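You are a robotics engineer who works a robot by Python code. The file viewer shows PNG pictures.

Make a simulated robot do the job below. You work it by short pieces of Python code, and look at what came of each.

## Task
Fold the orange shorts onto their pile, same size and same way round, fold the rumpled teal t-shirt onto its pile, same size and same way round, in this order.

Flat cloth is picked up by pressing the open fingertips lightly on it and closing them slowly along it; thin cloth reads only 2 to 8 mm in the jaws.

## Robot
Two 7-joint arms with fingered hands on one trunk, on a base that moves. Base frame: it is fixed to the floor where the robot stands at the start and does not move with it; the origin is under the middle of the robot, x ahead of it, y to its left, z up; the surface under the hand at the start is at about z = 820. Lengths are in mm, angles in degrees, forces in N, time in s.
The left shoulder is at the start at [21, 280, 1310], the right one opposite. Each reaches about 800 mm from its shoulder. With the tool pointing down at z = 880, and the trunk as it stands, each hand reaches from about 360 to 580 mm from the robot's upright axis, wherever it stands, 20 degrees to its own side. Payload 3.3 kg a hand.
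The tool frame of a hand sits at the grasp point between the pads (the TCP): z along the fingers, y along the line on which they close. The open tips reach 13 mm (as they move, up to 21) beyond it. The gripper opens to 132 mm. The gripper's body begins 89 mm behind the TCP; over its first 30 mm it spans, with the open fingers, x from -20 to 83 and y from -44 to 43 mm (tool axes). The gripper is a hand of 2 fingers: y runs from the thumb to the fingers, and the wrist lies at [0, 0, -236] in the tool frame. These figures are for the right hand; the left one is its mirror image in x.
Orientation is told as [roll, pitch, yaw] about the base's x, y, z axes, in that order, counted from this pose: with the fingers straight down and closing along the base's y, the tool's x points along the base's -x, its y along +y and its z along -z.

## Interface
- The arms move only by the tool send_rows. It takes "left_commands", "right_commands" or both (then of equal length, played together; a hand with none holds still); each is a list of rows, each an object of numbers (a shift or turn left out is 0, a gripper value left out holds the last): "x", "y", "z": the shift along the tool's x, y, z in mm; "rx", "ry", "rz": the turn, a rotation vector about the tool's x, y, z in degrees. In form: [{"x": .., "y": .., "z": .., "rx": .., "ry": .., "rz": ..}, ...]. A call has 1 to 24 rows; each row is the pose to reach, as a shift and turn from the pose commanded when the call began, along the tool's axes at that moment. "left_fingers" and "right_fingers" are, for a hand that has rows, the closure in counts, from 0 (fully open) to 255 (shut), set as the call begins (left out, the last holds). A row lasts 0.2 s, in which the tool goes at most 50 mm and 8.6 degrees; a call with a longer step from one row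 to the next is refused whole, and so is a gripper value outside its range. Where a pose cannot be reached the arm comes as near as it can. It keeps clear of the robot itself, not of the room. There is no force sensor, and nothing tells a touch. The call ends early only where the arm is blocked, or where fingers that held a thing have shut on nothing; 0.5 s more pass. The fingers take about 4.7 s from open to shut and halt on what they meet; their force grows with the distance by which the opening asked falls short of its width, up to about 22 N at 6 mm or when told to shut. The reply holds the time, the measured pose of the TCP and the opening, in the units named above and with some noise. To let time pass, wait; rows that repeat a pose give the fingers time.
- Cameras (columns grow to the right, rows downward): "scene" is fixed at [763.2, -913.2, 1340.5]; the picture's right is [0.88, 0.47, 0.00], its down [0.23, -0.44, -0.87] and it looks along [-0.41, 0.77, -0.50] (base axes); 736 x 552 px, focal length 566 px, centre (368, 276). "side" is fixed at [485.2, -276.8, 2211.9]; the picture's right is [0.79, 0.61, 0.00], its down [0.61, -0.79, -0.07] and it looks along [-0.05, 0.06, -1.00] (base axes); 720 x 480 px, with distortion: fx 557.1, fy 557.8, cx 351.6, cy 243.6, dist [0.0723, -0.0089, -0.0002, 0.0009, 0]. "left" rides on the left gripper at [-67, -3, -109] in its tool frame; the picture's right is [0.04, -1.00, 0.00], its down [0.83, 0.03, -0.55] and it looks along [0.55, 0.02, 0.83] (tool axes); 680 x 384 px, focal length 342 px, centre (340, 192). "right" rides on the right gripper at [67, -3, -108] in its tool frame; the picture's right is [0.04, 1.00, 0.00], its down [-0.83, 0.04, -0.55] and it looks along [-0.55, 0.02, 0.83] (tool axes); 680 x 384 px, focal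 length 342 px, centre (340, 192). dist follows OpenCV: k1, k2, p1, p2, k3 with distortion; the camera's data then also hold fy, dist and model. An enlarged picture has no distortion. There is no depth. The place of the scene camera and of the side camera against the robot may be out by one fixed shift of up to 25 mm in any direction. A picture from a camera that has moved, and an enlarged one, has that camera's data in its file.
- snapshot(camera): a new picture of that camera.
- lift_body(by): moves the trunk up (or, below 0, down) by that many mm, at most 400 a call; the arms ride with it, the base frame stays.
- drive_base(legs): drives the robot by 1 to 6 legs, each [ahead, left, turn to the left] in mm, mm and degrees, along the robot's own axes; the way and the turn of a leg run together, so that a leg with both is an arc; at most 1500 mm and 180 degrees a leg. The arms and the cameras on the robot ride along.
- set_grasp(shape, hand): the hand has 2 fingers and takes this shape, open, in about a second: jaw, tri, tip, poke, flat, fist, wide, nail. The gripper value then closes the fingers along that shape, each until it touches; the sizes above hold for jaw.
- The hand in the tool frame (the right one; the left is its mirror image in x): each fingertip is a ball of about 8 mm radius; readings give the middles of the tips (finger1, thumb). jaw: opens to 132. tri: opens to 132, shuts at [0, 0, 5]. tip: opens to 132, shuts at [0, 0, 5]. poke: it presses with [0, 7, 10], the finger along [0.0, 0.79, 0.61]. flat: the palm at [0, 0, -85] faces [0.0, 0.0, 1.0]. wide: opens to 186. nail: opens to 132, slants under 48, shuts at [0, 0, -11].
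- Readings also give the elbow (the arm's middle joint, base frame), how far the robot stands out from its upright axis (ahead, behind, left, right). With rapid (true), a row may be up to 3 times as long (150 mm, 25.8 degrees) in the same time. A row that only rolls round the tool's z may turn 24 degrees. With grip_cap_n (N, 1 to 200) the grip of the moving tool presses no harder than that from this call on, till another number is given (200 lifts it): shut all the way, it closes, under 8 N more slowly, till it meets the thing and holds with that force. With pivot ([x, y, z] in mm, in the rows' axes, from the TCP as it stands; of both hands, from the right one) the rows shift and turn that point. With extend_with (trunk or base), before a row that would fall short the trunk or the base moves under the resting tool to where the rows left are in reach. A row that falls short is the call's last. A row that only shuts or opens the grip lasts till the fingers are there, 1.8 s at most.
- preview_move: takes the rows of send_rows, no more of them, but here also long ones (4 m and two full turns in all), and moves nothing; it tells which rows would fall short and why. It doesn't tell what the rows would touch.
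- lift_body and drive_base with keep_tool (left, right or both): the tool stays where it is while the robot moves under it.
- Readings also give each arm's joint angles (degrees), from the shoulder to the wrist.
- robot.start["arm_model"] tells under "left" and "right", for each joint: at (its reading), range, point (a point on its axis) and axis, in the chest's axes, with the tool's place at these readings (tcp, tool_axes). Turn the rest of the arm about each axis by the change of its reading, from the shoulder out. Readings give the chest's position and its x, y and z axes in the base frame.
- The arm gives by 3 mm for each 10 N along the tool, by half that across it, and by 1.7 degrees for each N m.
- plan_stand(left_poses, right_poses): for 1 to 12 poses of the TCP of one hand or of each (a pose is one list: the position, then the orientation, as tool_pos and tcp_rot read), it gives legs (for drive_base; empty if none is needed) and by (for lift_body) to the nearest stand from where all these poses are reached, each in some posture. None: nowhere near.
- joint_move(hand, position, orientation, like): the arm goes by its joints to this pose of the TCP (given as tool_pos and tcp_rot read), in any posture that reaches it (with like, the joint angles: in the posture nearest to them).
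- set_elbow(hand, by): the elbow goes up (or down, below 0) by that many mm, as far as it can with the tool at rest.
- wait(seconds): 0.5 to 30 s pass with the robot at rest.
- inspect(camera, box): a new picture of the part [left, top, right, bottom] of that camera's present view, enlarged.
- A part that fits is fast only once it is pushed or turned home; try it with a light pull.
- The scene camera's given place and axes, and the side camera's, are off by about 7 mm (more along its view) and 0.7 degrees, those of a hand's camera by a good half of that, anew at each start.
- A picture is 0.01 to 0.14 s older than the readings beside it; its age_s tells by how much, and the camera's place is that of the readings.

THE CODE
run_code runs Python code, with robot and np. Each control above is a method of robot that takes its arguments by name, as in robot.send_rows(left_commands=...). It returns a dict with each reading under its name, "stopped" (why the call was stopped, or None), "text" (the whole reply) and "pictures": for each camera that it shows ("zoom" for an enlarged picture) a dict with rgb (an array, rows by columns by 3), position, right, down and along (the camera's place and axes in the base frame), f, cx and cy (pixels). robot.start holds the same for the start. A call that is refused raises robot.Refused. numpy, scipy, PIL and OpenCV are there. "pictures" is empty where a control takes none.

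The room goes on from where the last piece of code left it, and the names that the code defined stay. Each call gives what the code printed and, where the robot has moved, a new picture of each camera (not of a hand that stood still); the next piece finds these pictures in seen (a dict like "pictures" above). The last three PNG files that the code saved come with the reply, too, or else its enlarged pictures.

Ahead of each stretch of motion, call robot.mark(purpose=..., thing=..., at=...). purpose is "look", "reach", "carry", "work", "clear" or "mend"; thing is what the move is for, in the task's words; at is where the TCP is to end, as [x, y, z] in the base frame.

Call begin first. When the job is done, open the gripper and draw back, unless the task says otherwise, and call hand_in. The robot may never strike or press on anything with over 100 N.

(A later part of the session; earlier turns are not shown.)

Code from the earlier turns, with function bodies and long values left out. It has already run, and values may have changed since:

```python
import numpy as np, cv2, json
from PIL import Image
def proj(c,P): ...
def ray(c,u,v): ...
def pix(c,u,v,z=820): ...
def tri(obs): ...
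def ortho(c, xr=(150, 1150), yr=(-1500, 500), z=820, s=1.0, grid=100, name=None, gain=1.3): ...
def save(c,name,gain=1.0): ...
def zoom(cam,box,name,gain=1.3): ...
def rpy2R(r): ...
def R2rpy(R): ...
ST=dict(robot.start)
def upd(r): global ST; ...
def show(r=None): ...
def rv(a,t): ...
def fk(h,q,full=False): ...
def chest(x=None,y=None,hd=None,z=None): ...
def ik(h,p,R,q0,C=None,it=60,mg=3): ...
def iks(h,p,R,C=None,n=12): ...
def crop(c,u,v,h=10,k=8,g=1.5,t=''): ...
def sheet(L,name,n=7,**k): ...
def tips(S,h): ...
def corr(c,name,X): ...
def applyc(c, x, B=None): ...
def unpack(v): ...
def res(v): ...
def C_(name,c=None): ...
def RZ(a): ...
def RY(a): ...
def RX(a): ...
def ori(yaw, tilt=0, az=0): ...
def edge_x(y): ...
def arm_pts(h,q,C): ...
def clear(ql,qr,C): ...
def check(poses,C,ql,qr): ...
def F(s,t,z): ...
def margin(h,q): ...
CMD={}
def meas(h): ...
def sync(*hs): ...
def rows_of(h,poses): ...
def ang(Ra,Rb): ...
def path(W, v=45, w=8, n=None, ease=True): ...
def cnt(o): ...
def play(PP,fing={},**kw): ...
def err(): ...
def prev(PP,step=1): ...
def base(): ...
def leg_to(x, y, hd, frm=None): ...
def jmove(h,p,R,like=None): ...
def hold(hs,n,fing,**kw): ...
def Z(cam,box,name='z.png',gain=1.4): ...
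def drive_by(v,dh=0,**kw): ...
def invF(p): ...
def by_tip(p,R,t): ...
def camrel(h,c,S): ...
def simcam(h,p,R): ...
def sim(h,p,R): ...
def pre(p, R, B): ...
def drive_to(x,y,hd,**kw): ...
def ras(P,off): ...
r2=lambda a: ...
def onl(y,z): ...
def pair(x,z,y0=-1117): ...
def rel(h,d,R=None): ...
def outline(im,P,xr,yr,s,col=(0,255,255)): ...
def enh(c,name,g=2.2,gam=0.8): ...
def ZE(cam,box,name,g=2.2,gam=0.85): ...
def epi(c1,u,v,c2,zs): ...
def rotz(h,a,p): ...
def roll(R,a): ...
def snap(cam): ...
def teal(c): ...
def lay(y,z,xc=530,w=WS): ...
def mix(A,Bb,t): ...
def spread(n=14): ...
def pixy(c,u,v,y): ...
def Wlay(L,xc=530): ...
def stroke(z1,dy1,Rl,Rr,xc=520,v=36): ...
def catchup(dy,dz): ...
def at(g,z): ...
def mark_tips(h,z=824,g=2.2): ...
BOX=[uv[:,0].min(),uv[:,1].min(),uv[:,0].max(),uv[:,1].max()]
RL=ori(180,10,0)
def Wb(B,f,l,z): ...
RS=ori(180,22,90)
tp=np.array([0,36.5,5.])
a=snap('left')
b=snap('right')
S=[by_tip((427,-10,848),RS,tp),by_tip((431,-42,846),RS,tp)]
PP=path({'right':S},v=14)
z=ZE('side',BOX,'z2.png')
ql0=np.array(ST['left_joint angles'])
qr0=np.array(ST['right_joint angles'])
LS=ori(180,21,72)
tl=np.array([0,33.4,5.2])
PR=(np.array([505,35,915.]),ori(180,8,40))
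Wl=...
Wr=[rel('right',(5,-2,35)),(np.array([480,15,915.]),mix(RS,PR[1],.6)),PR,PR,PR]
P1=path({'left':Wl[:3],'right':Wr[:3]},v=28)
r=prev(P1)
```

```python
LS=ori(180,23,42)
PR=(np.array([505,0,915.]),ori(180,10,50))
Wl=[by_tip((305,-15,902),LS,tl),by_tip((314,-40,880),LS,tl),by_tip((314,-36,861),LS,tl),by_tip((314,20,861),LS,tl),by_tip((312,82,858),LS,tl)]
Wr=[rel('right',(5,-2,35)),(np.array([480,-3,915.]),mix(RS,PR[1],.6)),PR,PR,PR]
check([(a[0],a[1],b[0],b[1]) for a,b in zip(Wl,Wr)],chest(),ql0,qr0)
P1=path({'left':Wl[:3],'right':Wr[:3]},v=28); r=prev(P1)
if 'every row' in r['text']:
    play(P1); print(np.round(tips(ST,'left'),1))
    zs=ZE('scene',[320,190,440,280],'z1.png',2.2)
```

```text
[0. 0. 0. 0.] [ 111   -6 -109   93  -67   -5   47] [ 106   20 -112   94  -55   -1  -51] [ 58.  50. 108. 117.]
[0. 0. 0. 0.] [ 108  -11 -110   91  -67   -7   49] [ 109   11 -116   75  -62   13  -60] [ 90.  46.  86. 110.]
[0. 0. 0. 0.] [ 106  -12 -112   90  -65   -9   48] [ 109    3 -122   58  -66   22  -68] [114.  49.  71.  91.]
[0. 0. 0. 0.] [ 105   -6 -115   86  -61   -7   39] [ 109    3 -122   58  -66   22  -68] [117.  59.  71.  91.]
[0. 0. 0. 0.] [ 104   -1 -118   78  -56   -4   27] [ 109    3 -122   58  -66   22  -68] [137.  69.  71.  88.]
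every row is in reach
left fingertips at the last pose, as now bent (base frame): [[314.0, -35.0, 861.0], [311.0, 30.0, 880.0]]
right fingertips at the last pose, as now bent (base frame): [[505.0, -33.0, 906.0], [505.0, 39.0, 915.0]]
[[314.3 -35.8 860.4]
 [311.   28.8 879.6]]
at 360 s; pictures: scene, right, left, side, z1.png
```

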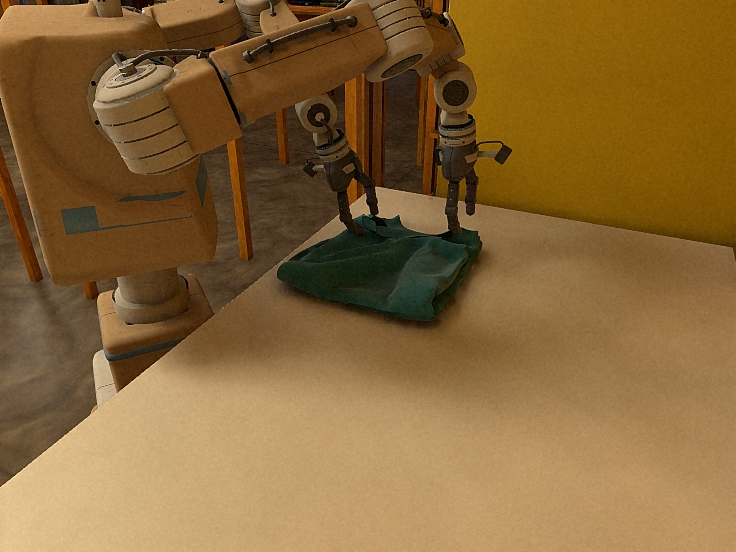

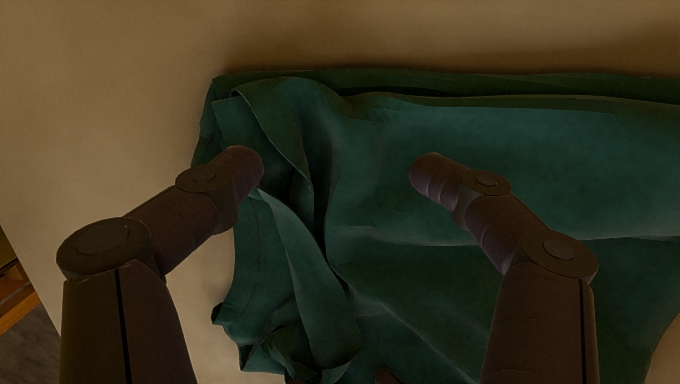

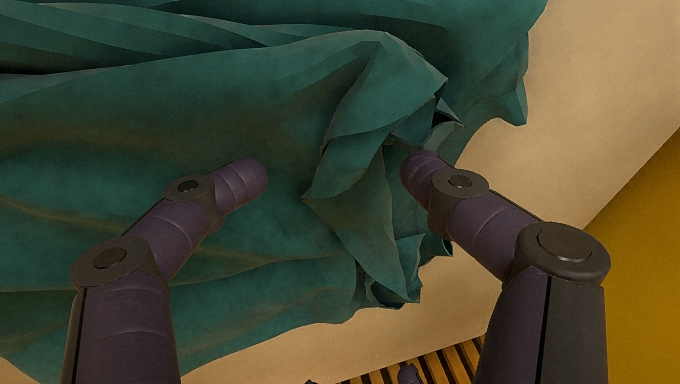

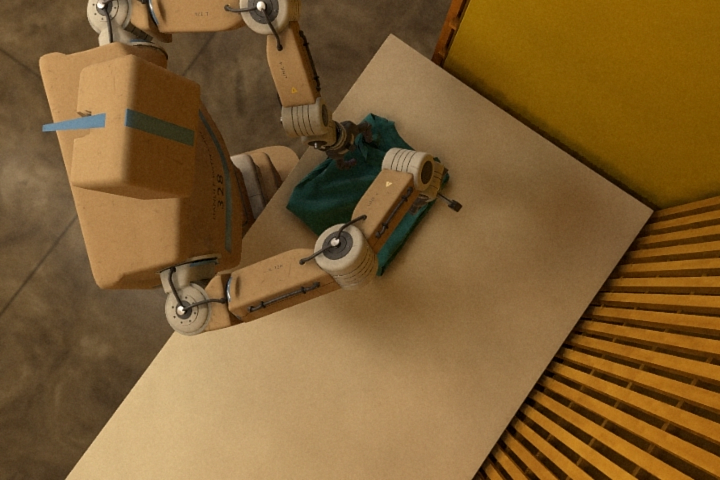

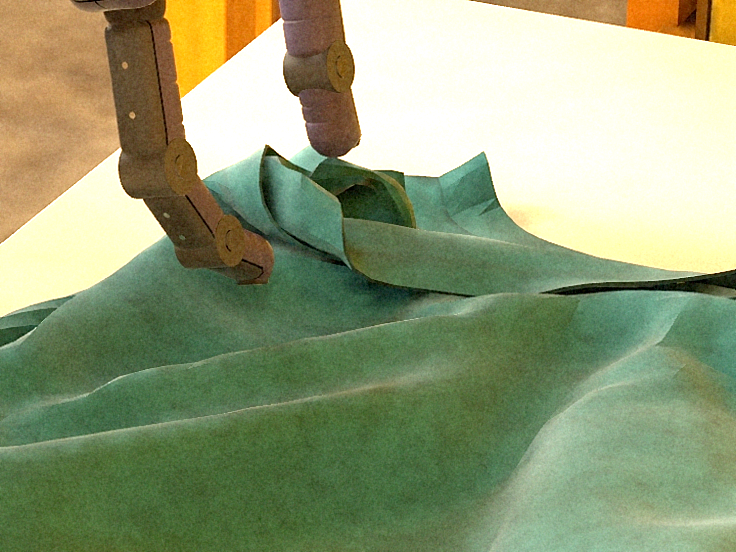

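```python
S=[by_tip((320,-5,859),LS,tl),by_tip((319,40,861),LS,tl),by_tip((314,84,859),LS,tl),by_tip((308,96,880),mix(LS,RL,.3),tl)]
PP=path({'left':S},v=18); r=prev(PP)
if 'every row' in r['text']:
    play(PP); print(np.round(tips(ST,'left'),1))
    z=ZE('side',BOX,'z2.png')
    ortho(z,(200,600),(-320,160),z=840,s=2,grid=50,name='o1.png',gain=2.0)
    zs=ZE('scene',[260,170,500,350],'z1.png',2.0)
```

```text
every row is in reach
left fingertips at the last pose, as now bent (base frame): [[308.0, 97.0, 880.0], [306.0, 163.0, 894.0]]
[[308.1  96.6 879.7]
 [305.5 162.6 893.6]]
at 362 s; pictures: scene, left, side, z2.png, o1.png, z1.png
```

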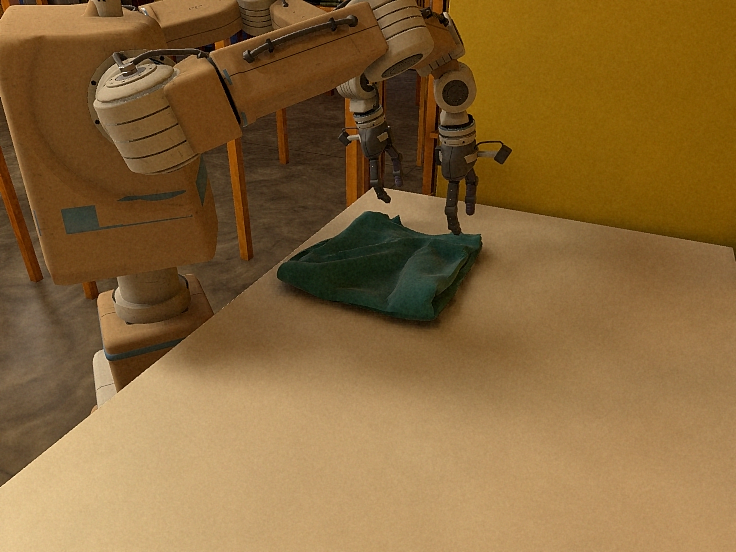

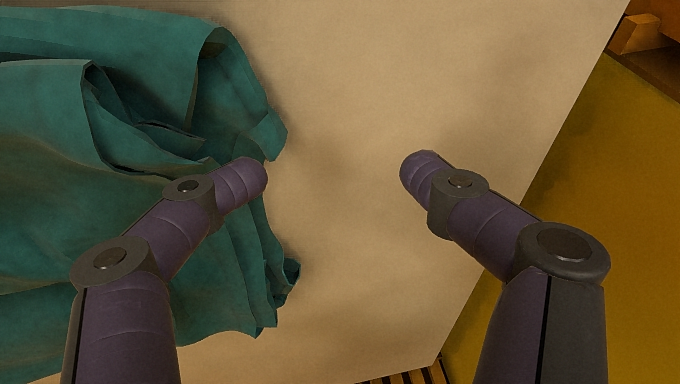

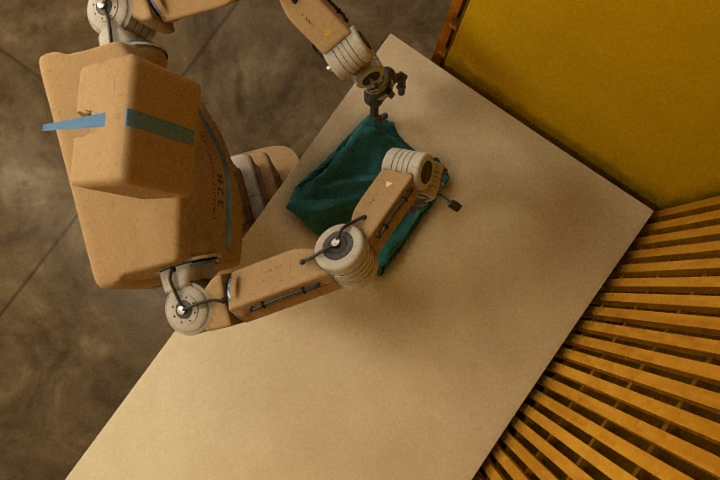

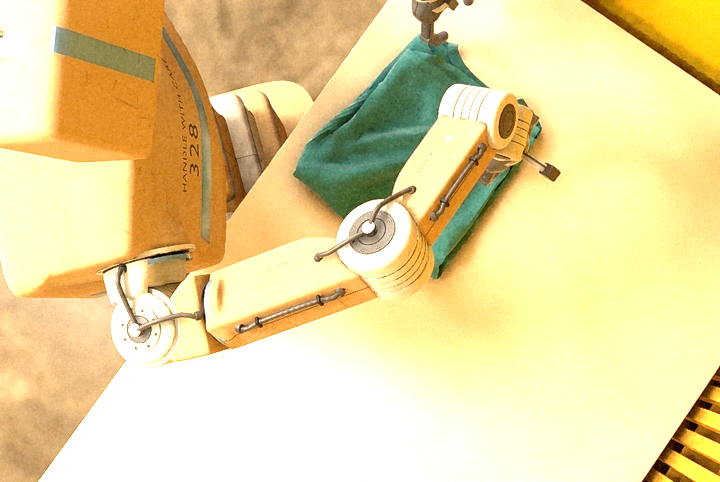

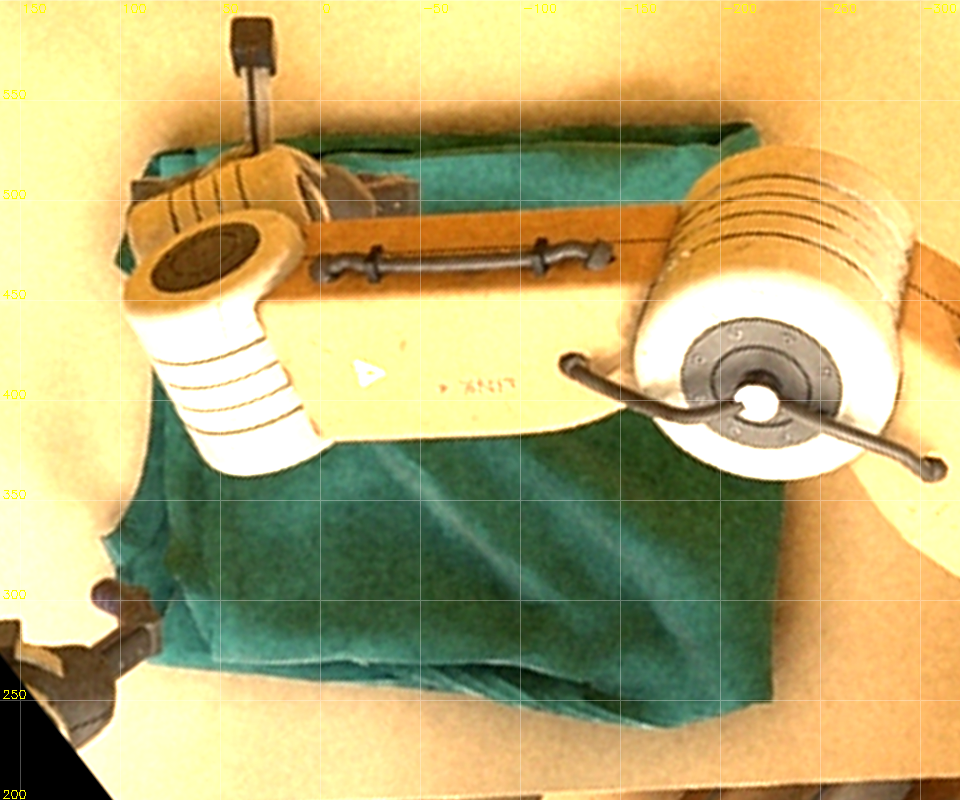

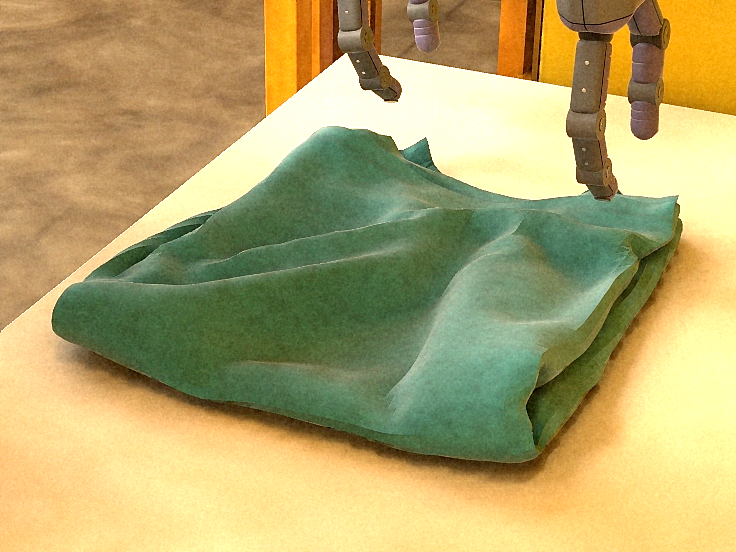

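```python
robot.mark(purpose='reach',thing='teal t-shirt',at=[298.0,38.0,840.0])
drive_by((-1,42))
GL=np.array([298,38.]); GR=np.array([496,34.]); RL=ori(180,10,0); RR=ori(180,8,0)
PP=path({'left':[((303,100,905),mix(CMD['left'][1],RL,.5)),(at(GL,892),RL)],'right':[((500,38,905),mix(CMD['right'][1],RR,.5)),(at(GR,892),RR)]},v=30)
r=prev(PP)
if 'every row' in r['text']:
    play(PP,{'left':cnt(66),'right':cnt(66)}); err(); print(base())
    Image.fromarray(np.vstack([mark_tips('left',836,2.4),mark_tips('right',836,3.2)])).save('m.png')
    a=ortho(snap('left'),(240,400),(-60,130),z=842,s=3,grid=25,gain=2.4); b=ortho(snap('right'),(400,560),(-60,130),z=842,s=3,grid=25,gain=3.2)
    Image.fromarray(np.vstack([b,a])).save('o1.png')
```

```text
every row is in reach
left fingertips at the last pose, as now bent (base frame): [[299.0, 5.0, 887.0], [299.0, 72.0, 888.0]]
right fingertips at the last pose, as now bent (base frame): [[497.0, -2.0, 887.0], [497.0, 71.0, 887.0]]
left pos [298.2  38.  892.1] err [0.2 0.  0.1] 0.3 open 65.3 [[0.3, 41.4, 4.9], [-0.2, -40.8, 3.9]] q [ 107   -5 -109   82  -64   12   36]
right pos [497.2  33.4 891.5] err [ 1.2 -0.6 -0.5] 0.2 open 64.7 [[0.6, 39.7, 5.0], [-0.1, -40.5, 4.7]] q [ 105   -7 -130   46  -70   30  -72]
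(np.float64(55.09572715187969), np.float64(-288.08570235157276), np.float64(53.39726439210063))
at 366 s; pictures: scene, right, left, side, m.png, o1.png
```

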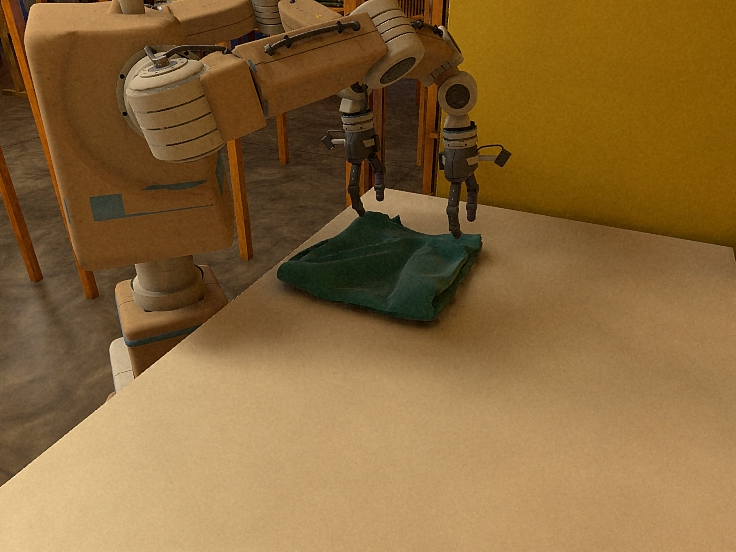

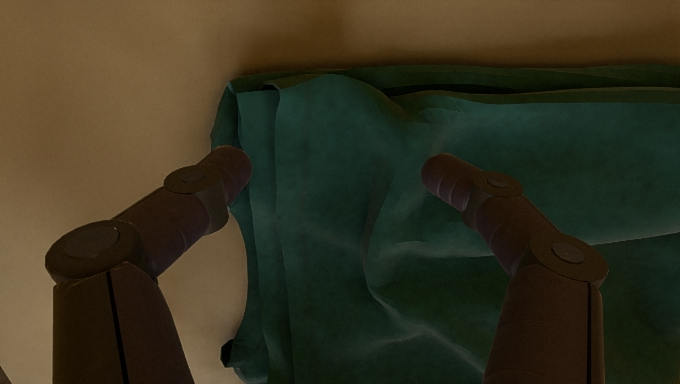

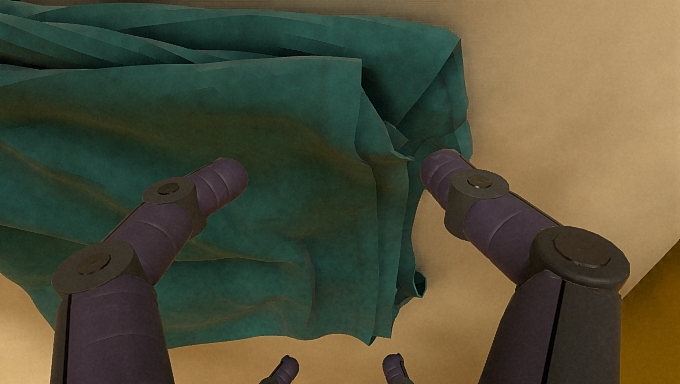

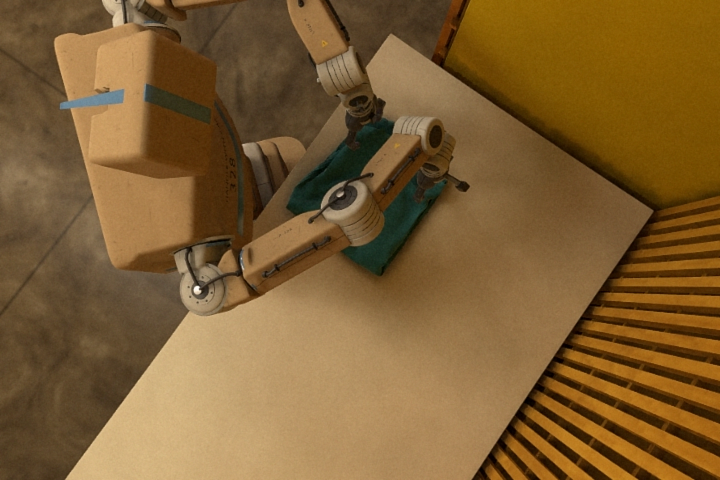

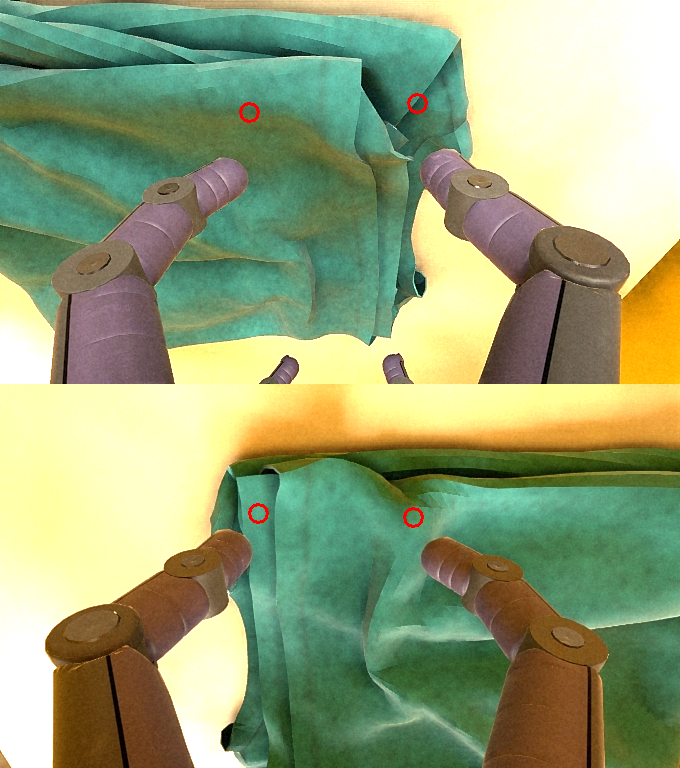

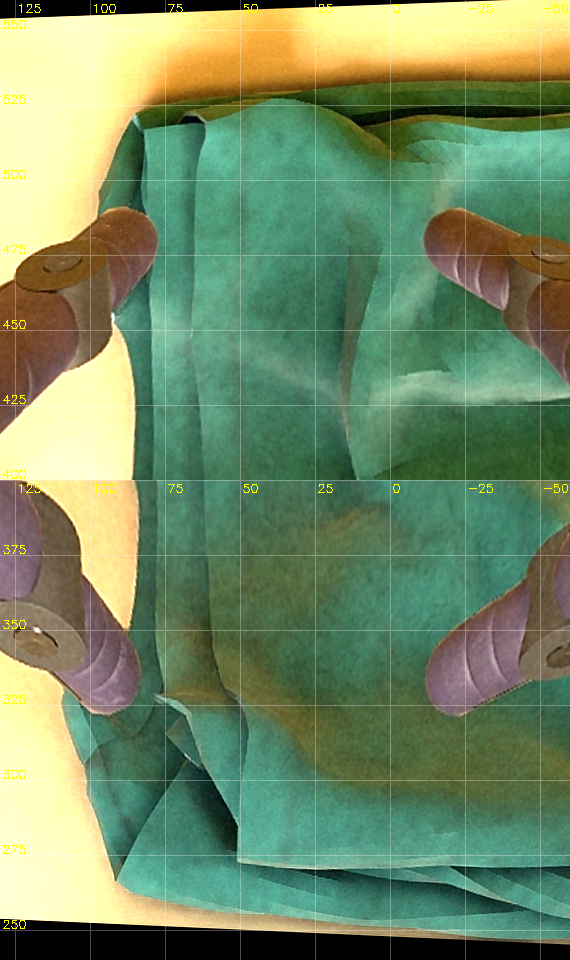

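```python
GL=np.array([298,35.]); GR=np.array([490,32.])
RLp=ori(180,10.5,-18); RRp=ori(180,8,-6)
PP=path({'left':[(at(GL,862),RLp),(at(GL,836),RLp)],'right':[(at(GR,862),RRp),(at(GR,836),RRp)]},v=14)
r=prev(PP)
if 'every row' in r['text']:
    play(PP); err(); print([np.round(t,1) for h in ('left','right') for t in tips(ST,h)])
```

```text
every row is in reach
left fingertips at the last pose, as now bent (base frame): [[299.0, -6.0, 834.0], [299.0, 76.0, 830.0]]
right fingertips at the last pose, as now bent (base frame): [[491.0, -8.0, 831.0], [491.0, 73.0, 830.0]]
left pos [298.   35.4 839.4] err [0.  0.4 3.4] 0.5 open 65.7 [[0.3, 41.4, 4.9], [-0.2, -40.8, 3.9]] q [ 100   -5 -114   78  -57   11   32]
right pos [490.9  31.  839.8] err [ 0.9 -1.   3.8] 0.2 open 65.0 [[0.1, 40.3, 4.0], [-0.1, -40.5, 4.7]] q [  98  -10 -133   41  -66   29  -71]
[array([298.8,  -6.2, 837.3]), array([298.9,  75.9, 832.9]), array([491.5,  -9.4, 836.5]), array([491.6,  71.4, 834.4])]
at 368 s; pictures: scene, right, left, side
```

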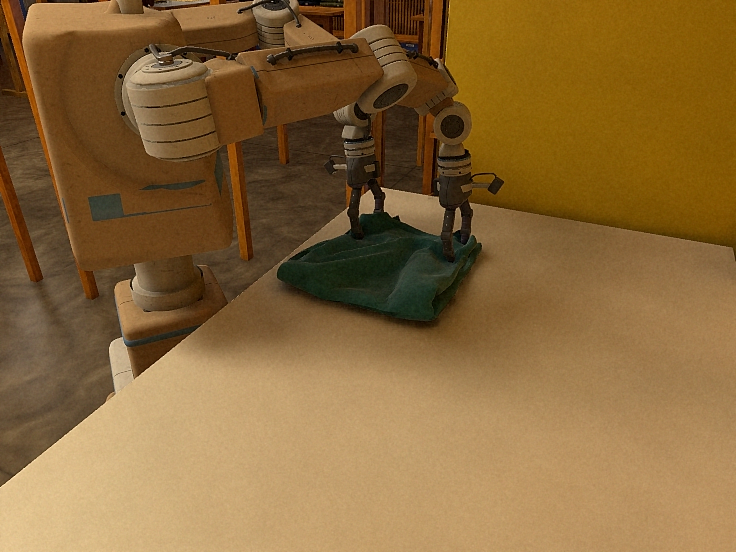

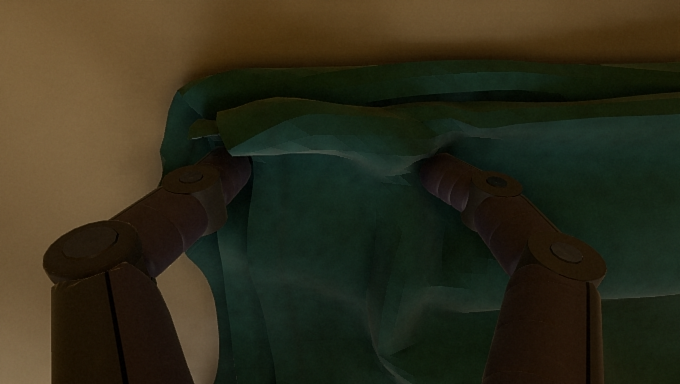

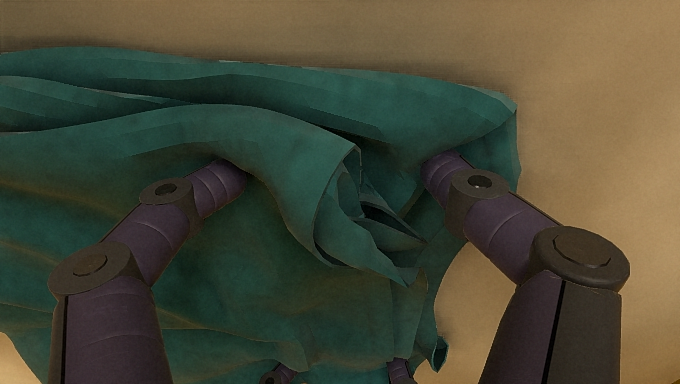

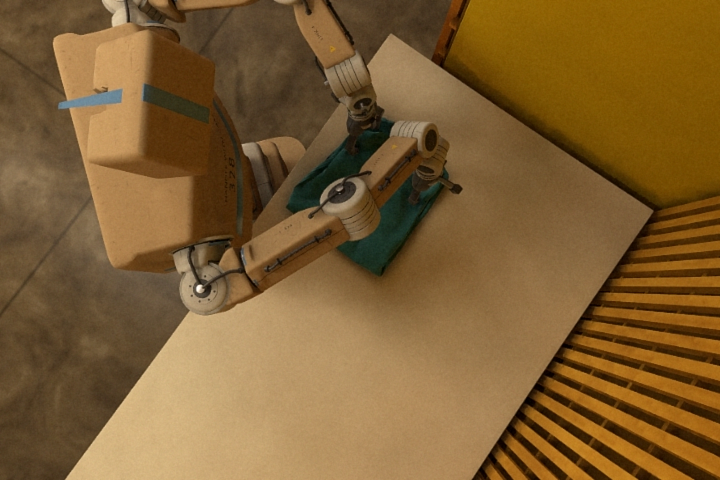

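```python
hold(['left','right'],2,{'left':255,'right':255}); err(); print([np.round(t,1) for h in ('left','right') for t in tips(ST,h)])
a=snap('left'); b=snap('right')
Image.fromarray(np.clip(np.vstack([a['rgb']*2.6,b['rgb']*3.6]),0,255).astype(np.uint8)).save('m.png')
zs=ZE('scene',[260,170,500,350],'z1.png',2.0)
```

```text
left pos [298.4  34.2 839.6] err [ 0.4 -0.8  3.6] 0.5 open 15.8 [[-0.3, 29.8, 2.9], [0.3, 6.6, 1.1]] q [ 100   -5 -113   78  -57   11   32]
right pos [490.3  29.5 839.7] err [ 0.3 -2.5  3.7] 0.4 open 21.8 [[-0.1, 29.6, 3.8], [0.2, 2.3, 0.1]] q [  98  -10 -134   41  -67   30  -71]
[array([298.3,   4.3, 838.6]), array([298.8,  27.5, 839. ]), array([ 4.906e+02, -2.000e-01,  8.365e+02]), array([490.5,  27.2, 839.7])]
at 374 s; pictures: scene, right, left, side, m.png, z1.png
```

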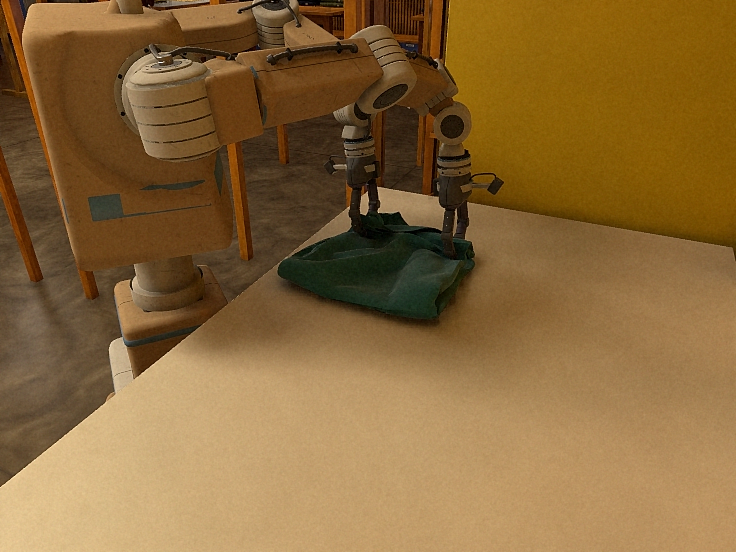

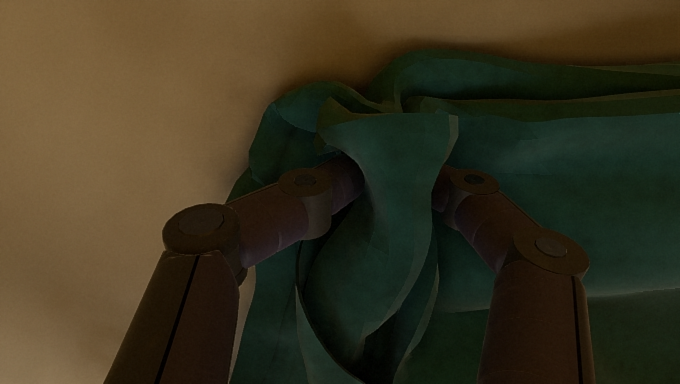

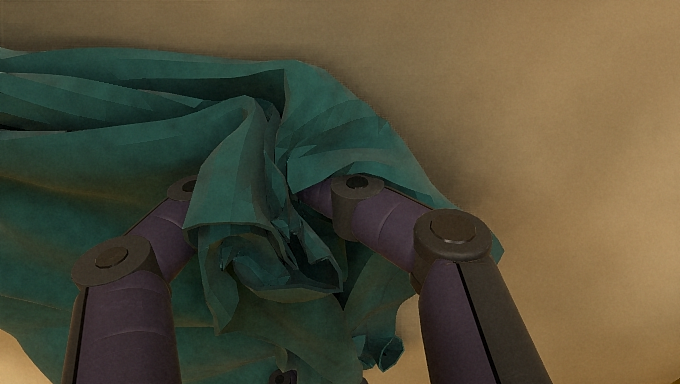

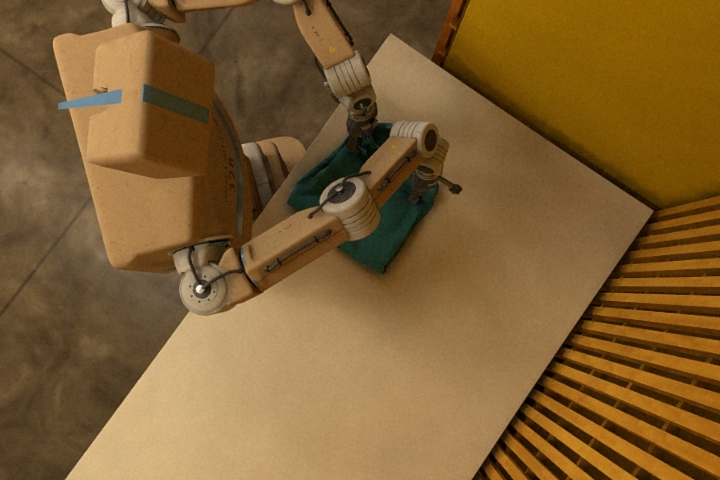

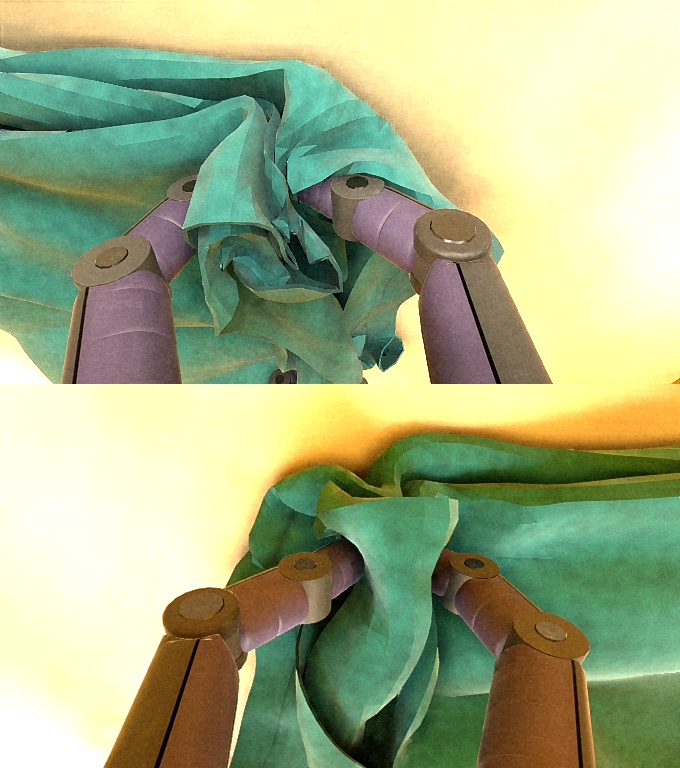

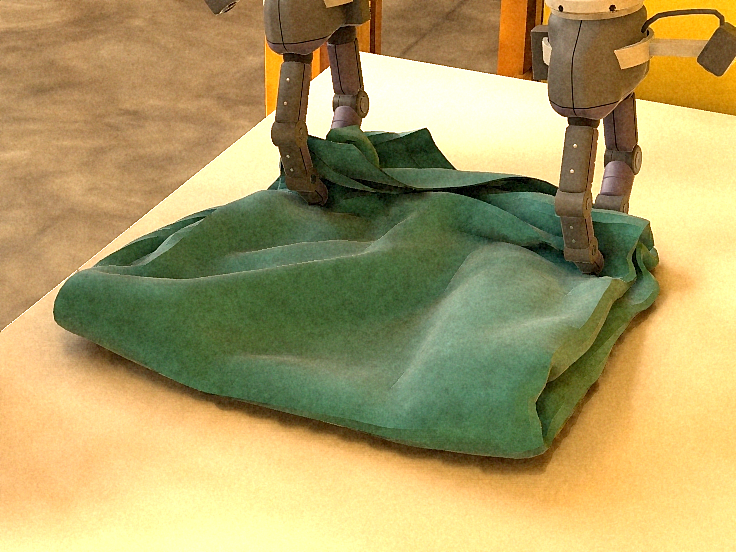

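```python
robot.mark(purpose='carry',thing='teal t-shirt',at=[680.0,-1050.0,885.0])
PP=path({'left':[((298,34,865),RLp),((297,26,945),ori(180,13,20))],'right':[((490,31,865),RRp),((491,23,945),ori(180,14,45))]},v=20)
r=prev(PP)
if 'every row' in r['text']:
    play(PP); err()
    a=snap('left'); b=snap('right')
    Image.fromarray(np.clip(np.vstack([a['rgb']*2.6,b['rgb']*3.6]),0,255).astype(np.uint8)).save('m.png')
    zs=ZE('scene',[260,150,510,338],'z1.png',2.0)
```

```text
every row is in reach
left fingertips at the last pose, as now bent (base frame): [[298.0, -3.0, 939.0], [297.0, 19.0, 944.0]]
right fingertips at the last pose, as now bent (base frame): [[493.0, -6.0, 937.0], [492.0, 20.0, 944.0]]
left pos [297.1  25.9 944.8] err [ 0.1 -0.1 -0.2] 0.0 open 13.5 [[-0.5, 28.4, 4.6], [0.3, 6.2, 2.1]] q [ 114   -5 -104   89  -68   11   43]
right pos [491.6  22.3 944.4] err [ 0.6 -0.7 -0.6] 0.1 open 14.9 [[-0.3, 27.3, 3.8], [-0.1, 3.6, 2.3]] q [ 114    9 -115   76  -70   13  -59]
at 379 s; pictures: scene, right, left, side, m.png, z1.png
```

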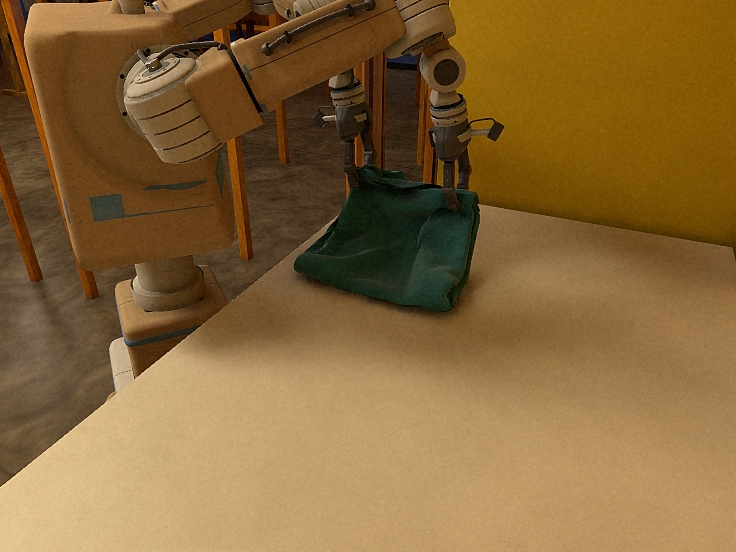

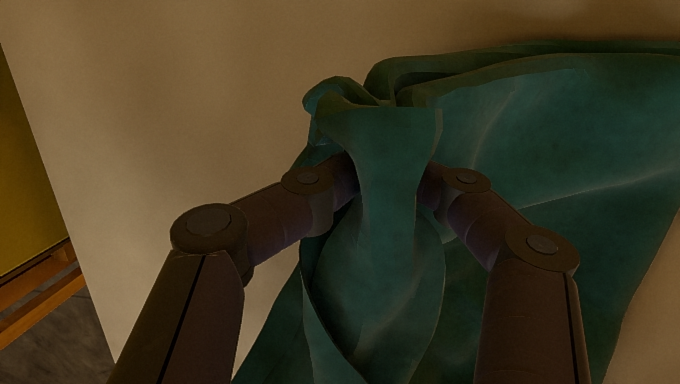

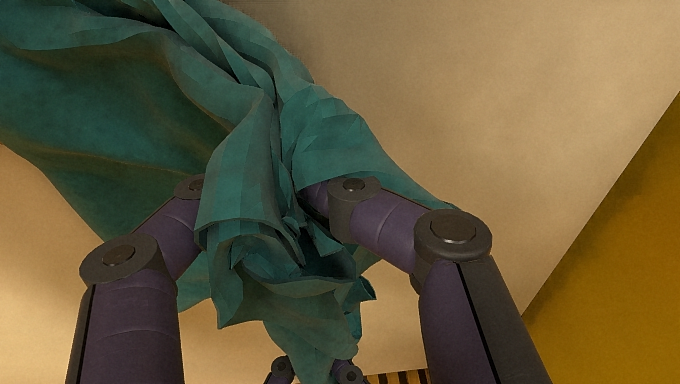

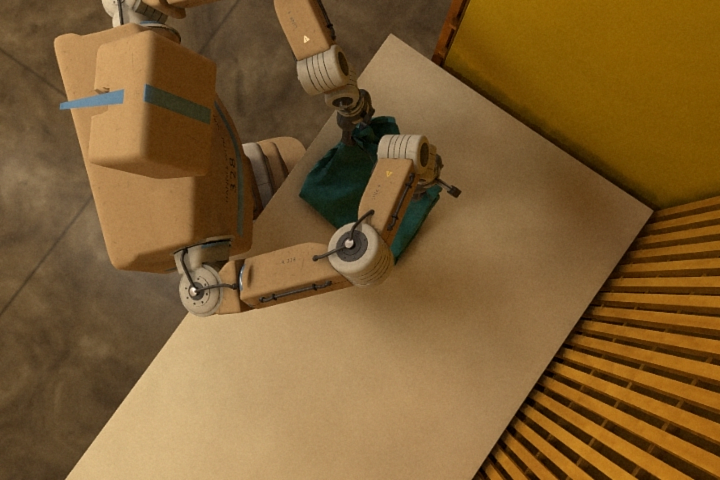

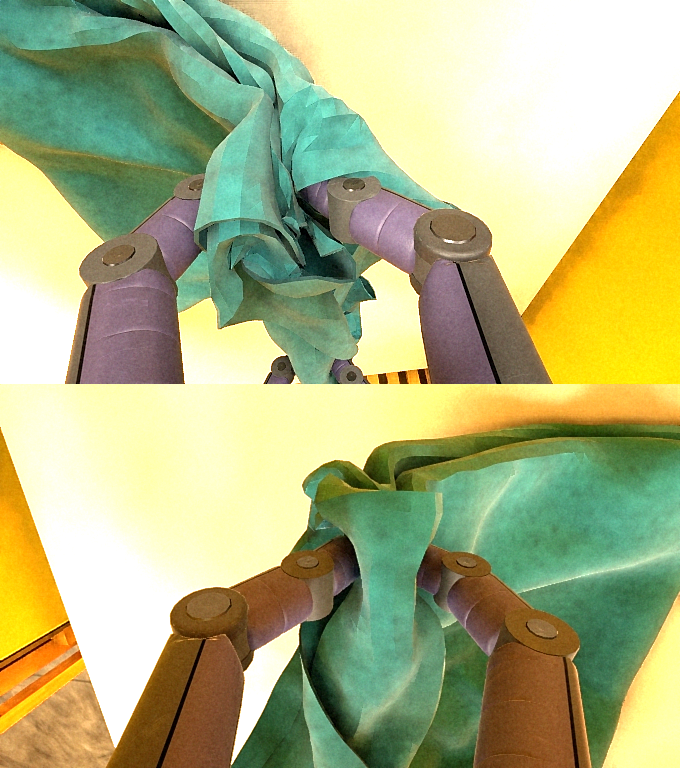

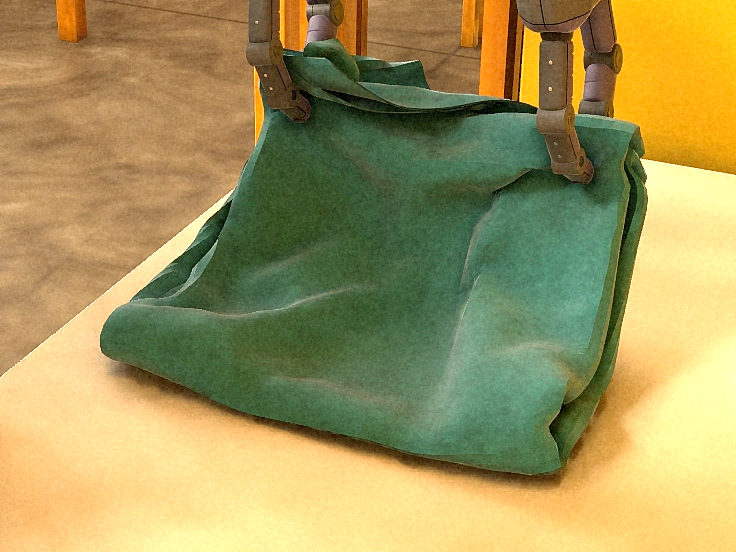

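```python
ql0=np.array(ST['left_joint angles']); qr0=np.array(ST['right_joint angles'])
def pair(cx,cy,z,yaw,tilt,w=196,toe=0,dz=0):
    # yaw = direction from the right pinch to the left one; fingers lean at right angles to it
    u=RZ(yaw)@np.array([1,0,0.]); c=np.array([cx,cy,z],float); out=[]
    for s in (1,-1):
        R=ori(yaw-s*toe,tilt,yaw-90-s*toe); p=c+s*u*w/2+[0,0,s*dz/2]
        out.append((p-R@np.array([0,16,3.]),R))
    return out
L=[((297,45,1030),ori(176,22,45),(492,30,1030),ori(176,24,62))]
a,b=pair(385,85,1100,166,35); L.append((*a,*b))
a,b=pair(388,118,1160,156,50); L.append((*a,*b))
check(L,chest(),ql0,qr0)
PP=path({'left':[(l[0],l[1]) for l in L],'right':[(l[2],l[3]) for l in L]},v=30,w=5); r=prev(PP)
if 'every row' in r['text']:
    play(PP); err()
print(ST['stands out'], robot.start['stands out'])
c=snap('side'); ortho(c,(-400,400),(-750,250),z=250,s=1,grid=100,name='o1.png',gain=1.8)
zs=ZE('scene',[230,20,560,330],'z1.png',2.0)
```

```text
[0. 0. 0. 0.] [ 127   -6 -101   91  -74   12   41] [ 122   18 -109   88  -70    8  -52] [106.  35.  90. 246.]
[0. 0. 0. 0.] [ 140  -18 -114   72  -81   22   15] [ 126   20 -102   84  -67    8  -44] [ 87.  23.  95. 297.]
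[0. 0. 0. 0.] [ 145  -10 -115   83  -75    8   11] [130  20 -99  93 -68  -8 -27] [ 93.  40.  94. 297.]
every row is in reach
left fingertips at the last pose, as now bent (base frame): [[296.0, 152.0, 1151.0], [300.0, 162.0, 1169.0]]
right fingertips at the last pose, as now bent (base frame): [[475.0, 72.0, 1151.0], [481.0, 85.0, 1170.0]]
left pos [ 302.1  165.5 1174.1] err [ 0.4  0.3 -0.1] 0.1 open 12.9 [[-0.3, 26.5, 4.2], [-0.1, 4.6, 1.2]] q [ 150  -11 -120   86  -69   11   15]
right pos [ 481.7   84.6 1173.8] err [ 0.9 -0.8 -0.4] 0.3 open 13.9 [[-0.3, 27.3, 3.8], [-0.3, 2.0, 2.8]] q [130  20 -98  94 -70  -8 -26]
[570.0, 310.0, 340.0, 420.0] [370.0, 280.0, 340.0, 560.0]
at 383 s; pictures: scene, right, left, side, o1.png, z1.png
```

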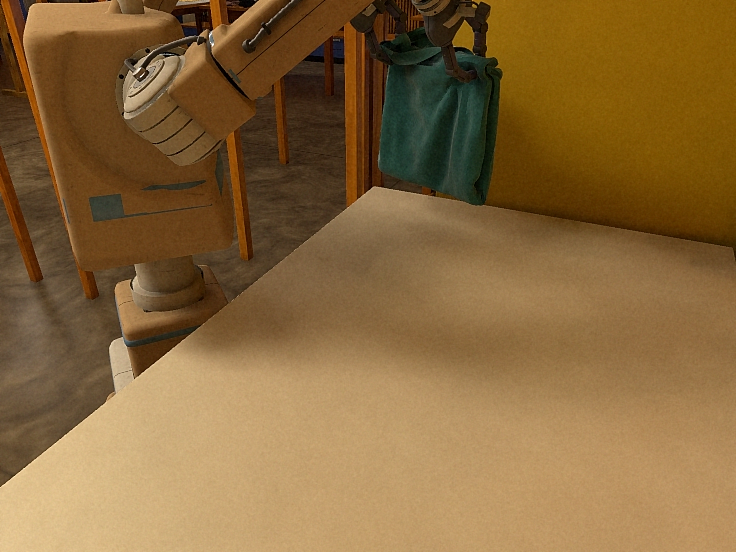

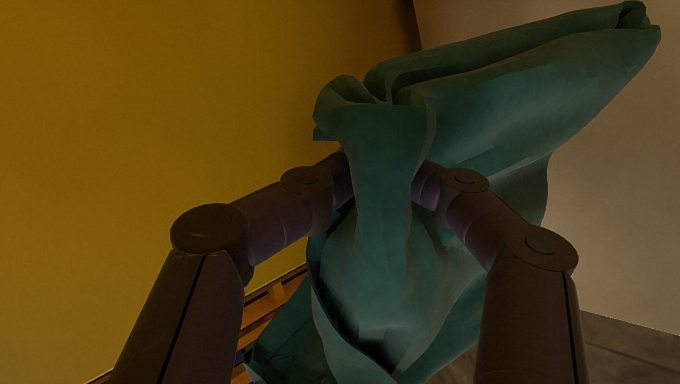

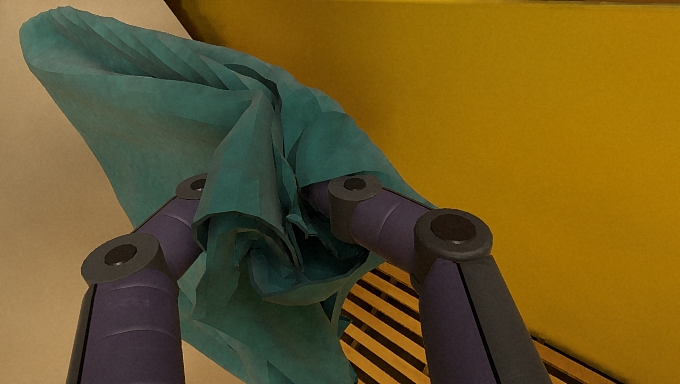

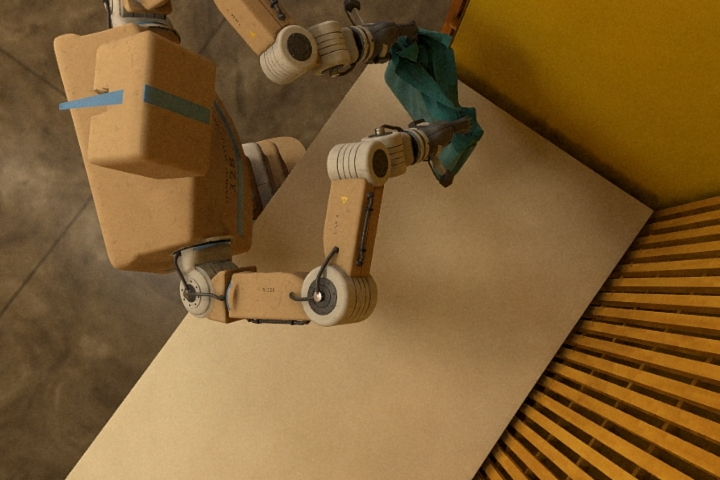

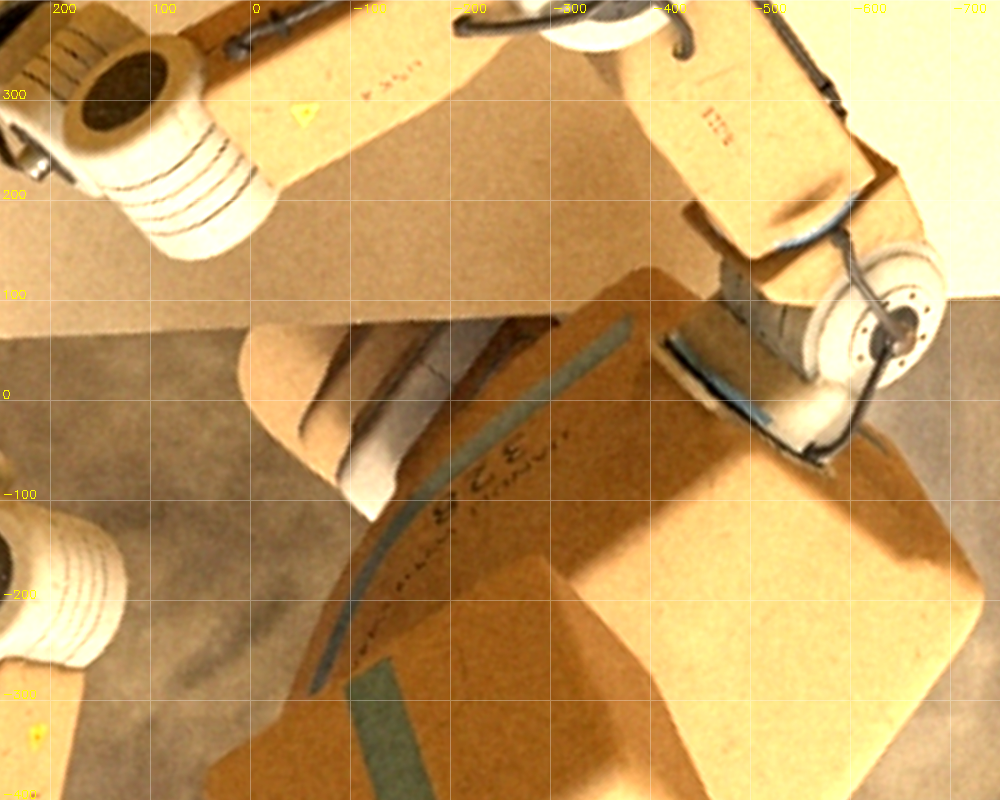

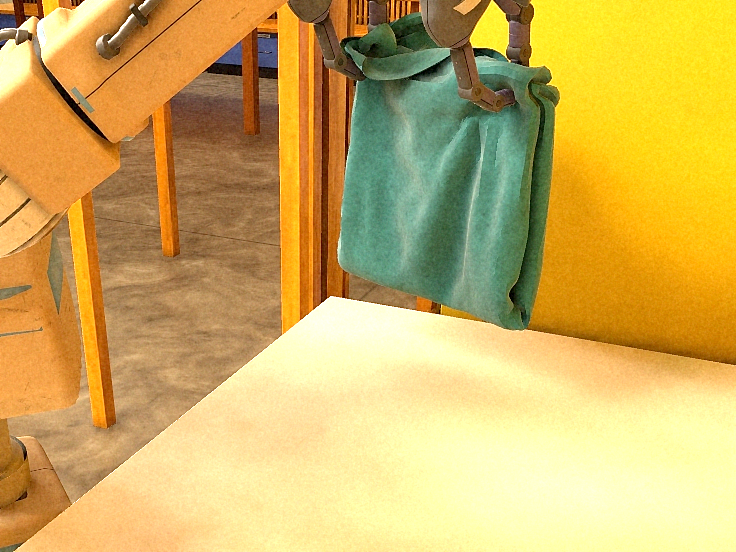

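```python
cs=snap('side'); cl=snap('left'); cr=snap('right'); csn=snap('scene')
print('far bottom',tri([(zs,516,330),(cr,652,22),(cs,447,185)]))
print('near bottom',tri([(zs,340,262),(cl,24,30)]))
print([np.round(t,1) for h in ('left','right') for t in tips(ST,h)])
uv=proj(cs,np.array([[250,230,1160],[540,150,1160],[540,0,900],[250,60,900]],float))
zt=ZE('side',[355,0,520,200],'z2.png',2.4)
zs2=ZE('scene',[340,10,540,220],'z1.png',2.2)
```

```text
far bottom (array([519.5,  42.6, 926.9]), [array([ 0. , -0.1]), array([  3.2, -17. ]), array([-3. , -3.1])])
near bottom (array([257.5, 161.6, 920.2]), [array([-0.8,  0.2]), array([1.9, 0.7])])
[array([ 296.2,  153. , 1151.1]), array([ 301.2,  163.7, 1169.8]), array([ 475.6,   71.3, 1150.4]), array([ 481.8,   85.5, 1170.5])]
at 383 s; pictures: z2.png, z1.png
```

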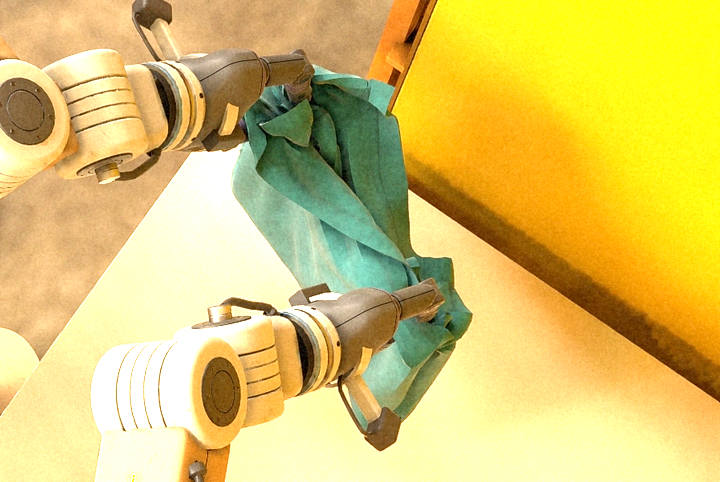

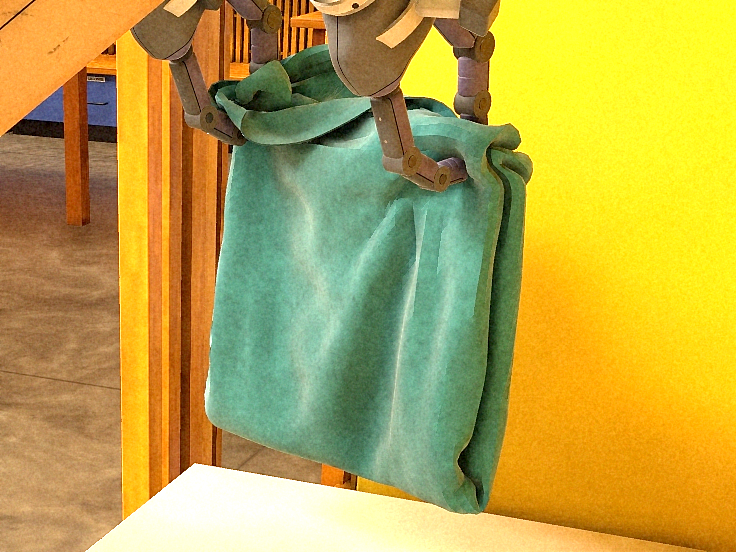

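```python
B1=(20,-520,3.0); B2=(119,-1078,3.0)
l1=leg_to(*B1); l2=leg_to(*B2,frm=B1); print(l1,l2)
r=upd(robot.drive_base(legs=[[float(a) for a in l1],[float(a) for a in l2]])); print(r['stopped']); sync(); err()
print(np.round(base(),1),ST['robot x, y, heading'],'gap',edge_x(base()[1])-base()[0])
```

```text
[-144.4, -193.1, np.float64(-50.39)] [69.7, -562.4, 0.0]
None
left pos [ 633.3 -984.9 1174.6] err [0. 0. 0.] 0.0 open 13.2 [[-0.3, 26.5, 4.2], [0.3, 6.2, 1.9]] q [ 150  -11 -120   87  -69   11   15]
right pos [  684.9 -1174.2  1174. ] err [0. 0. 0.] 0.0 open 13.9 [[-0.3, 27.3, 3.8], [-0.5, 3.3, 2.3]] q [130  20 -98  94 -70  -8 -26]
[  125.9 -1083.      2.8] [122.5, -1085.5, 2.8] gap 114.44249518251932
at 389 s; pictures: scene, right, left, side
```

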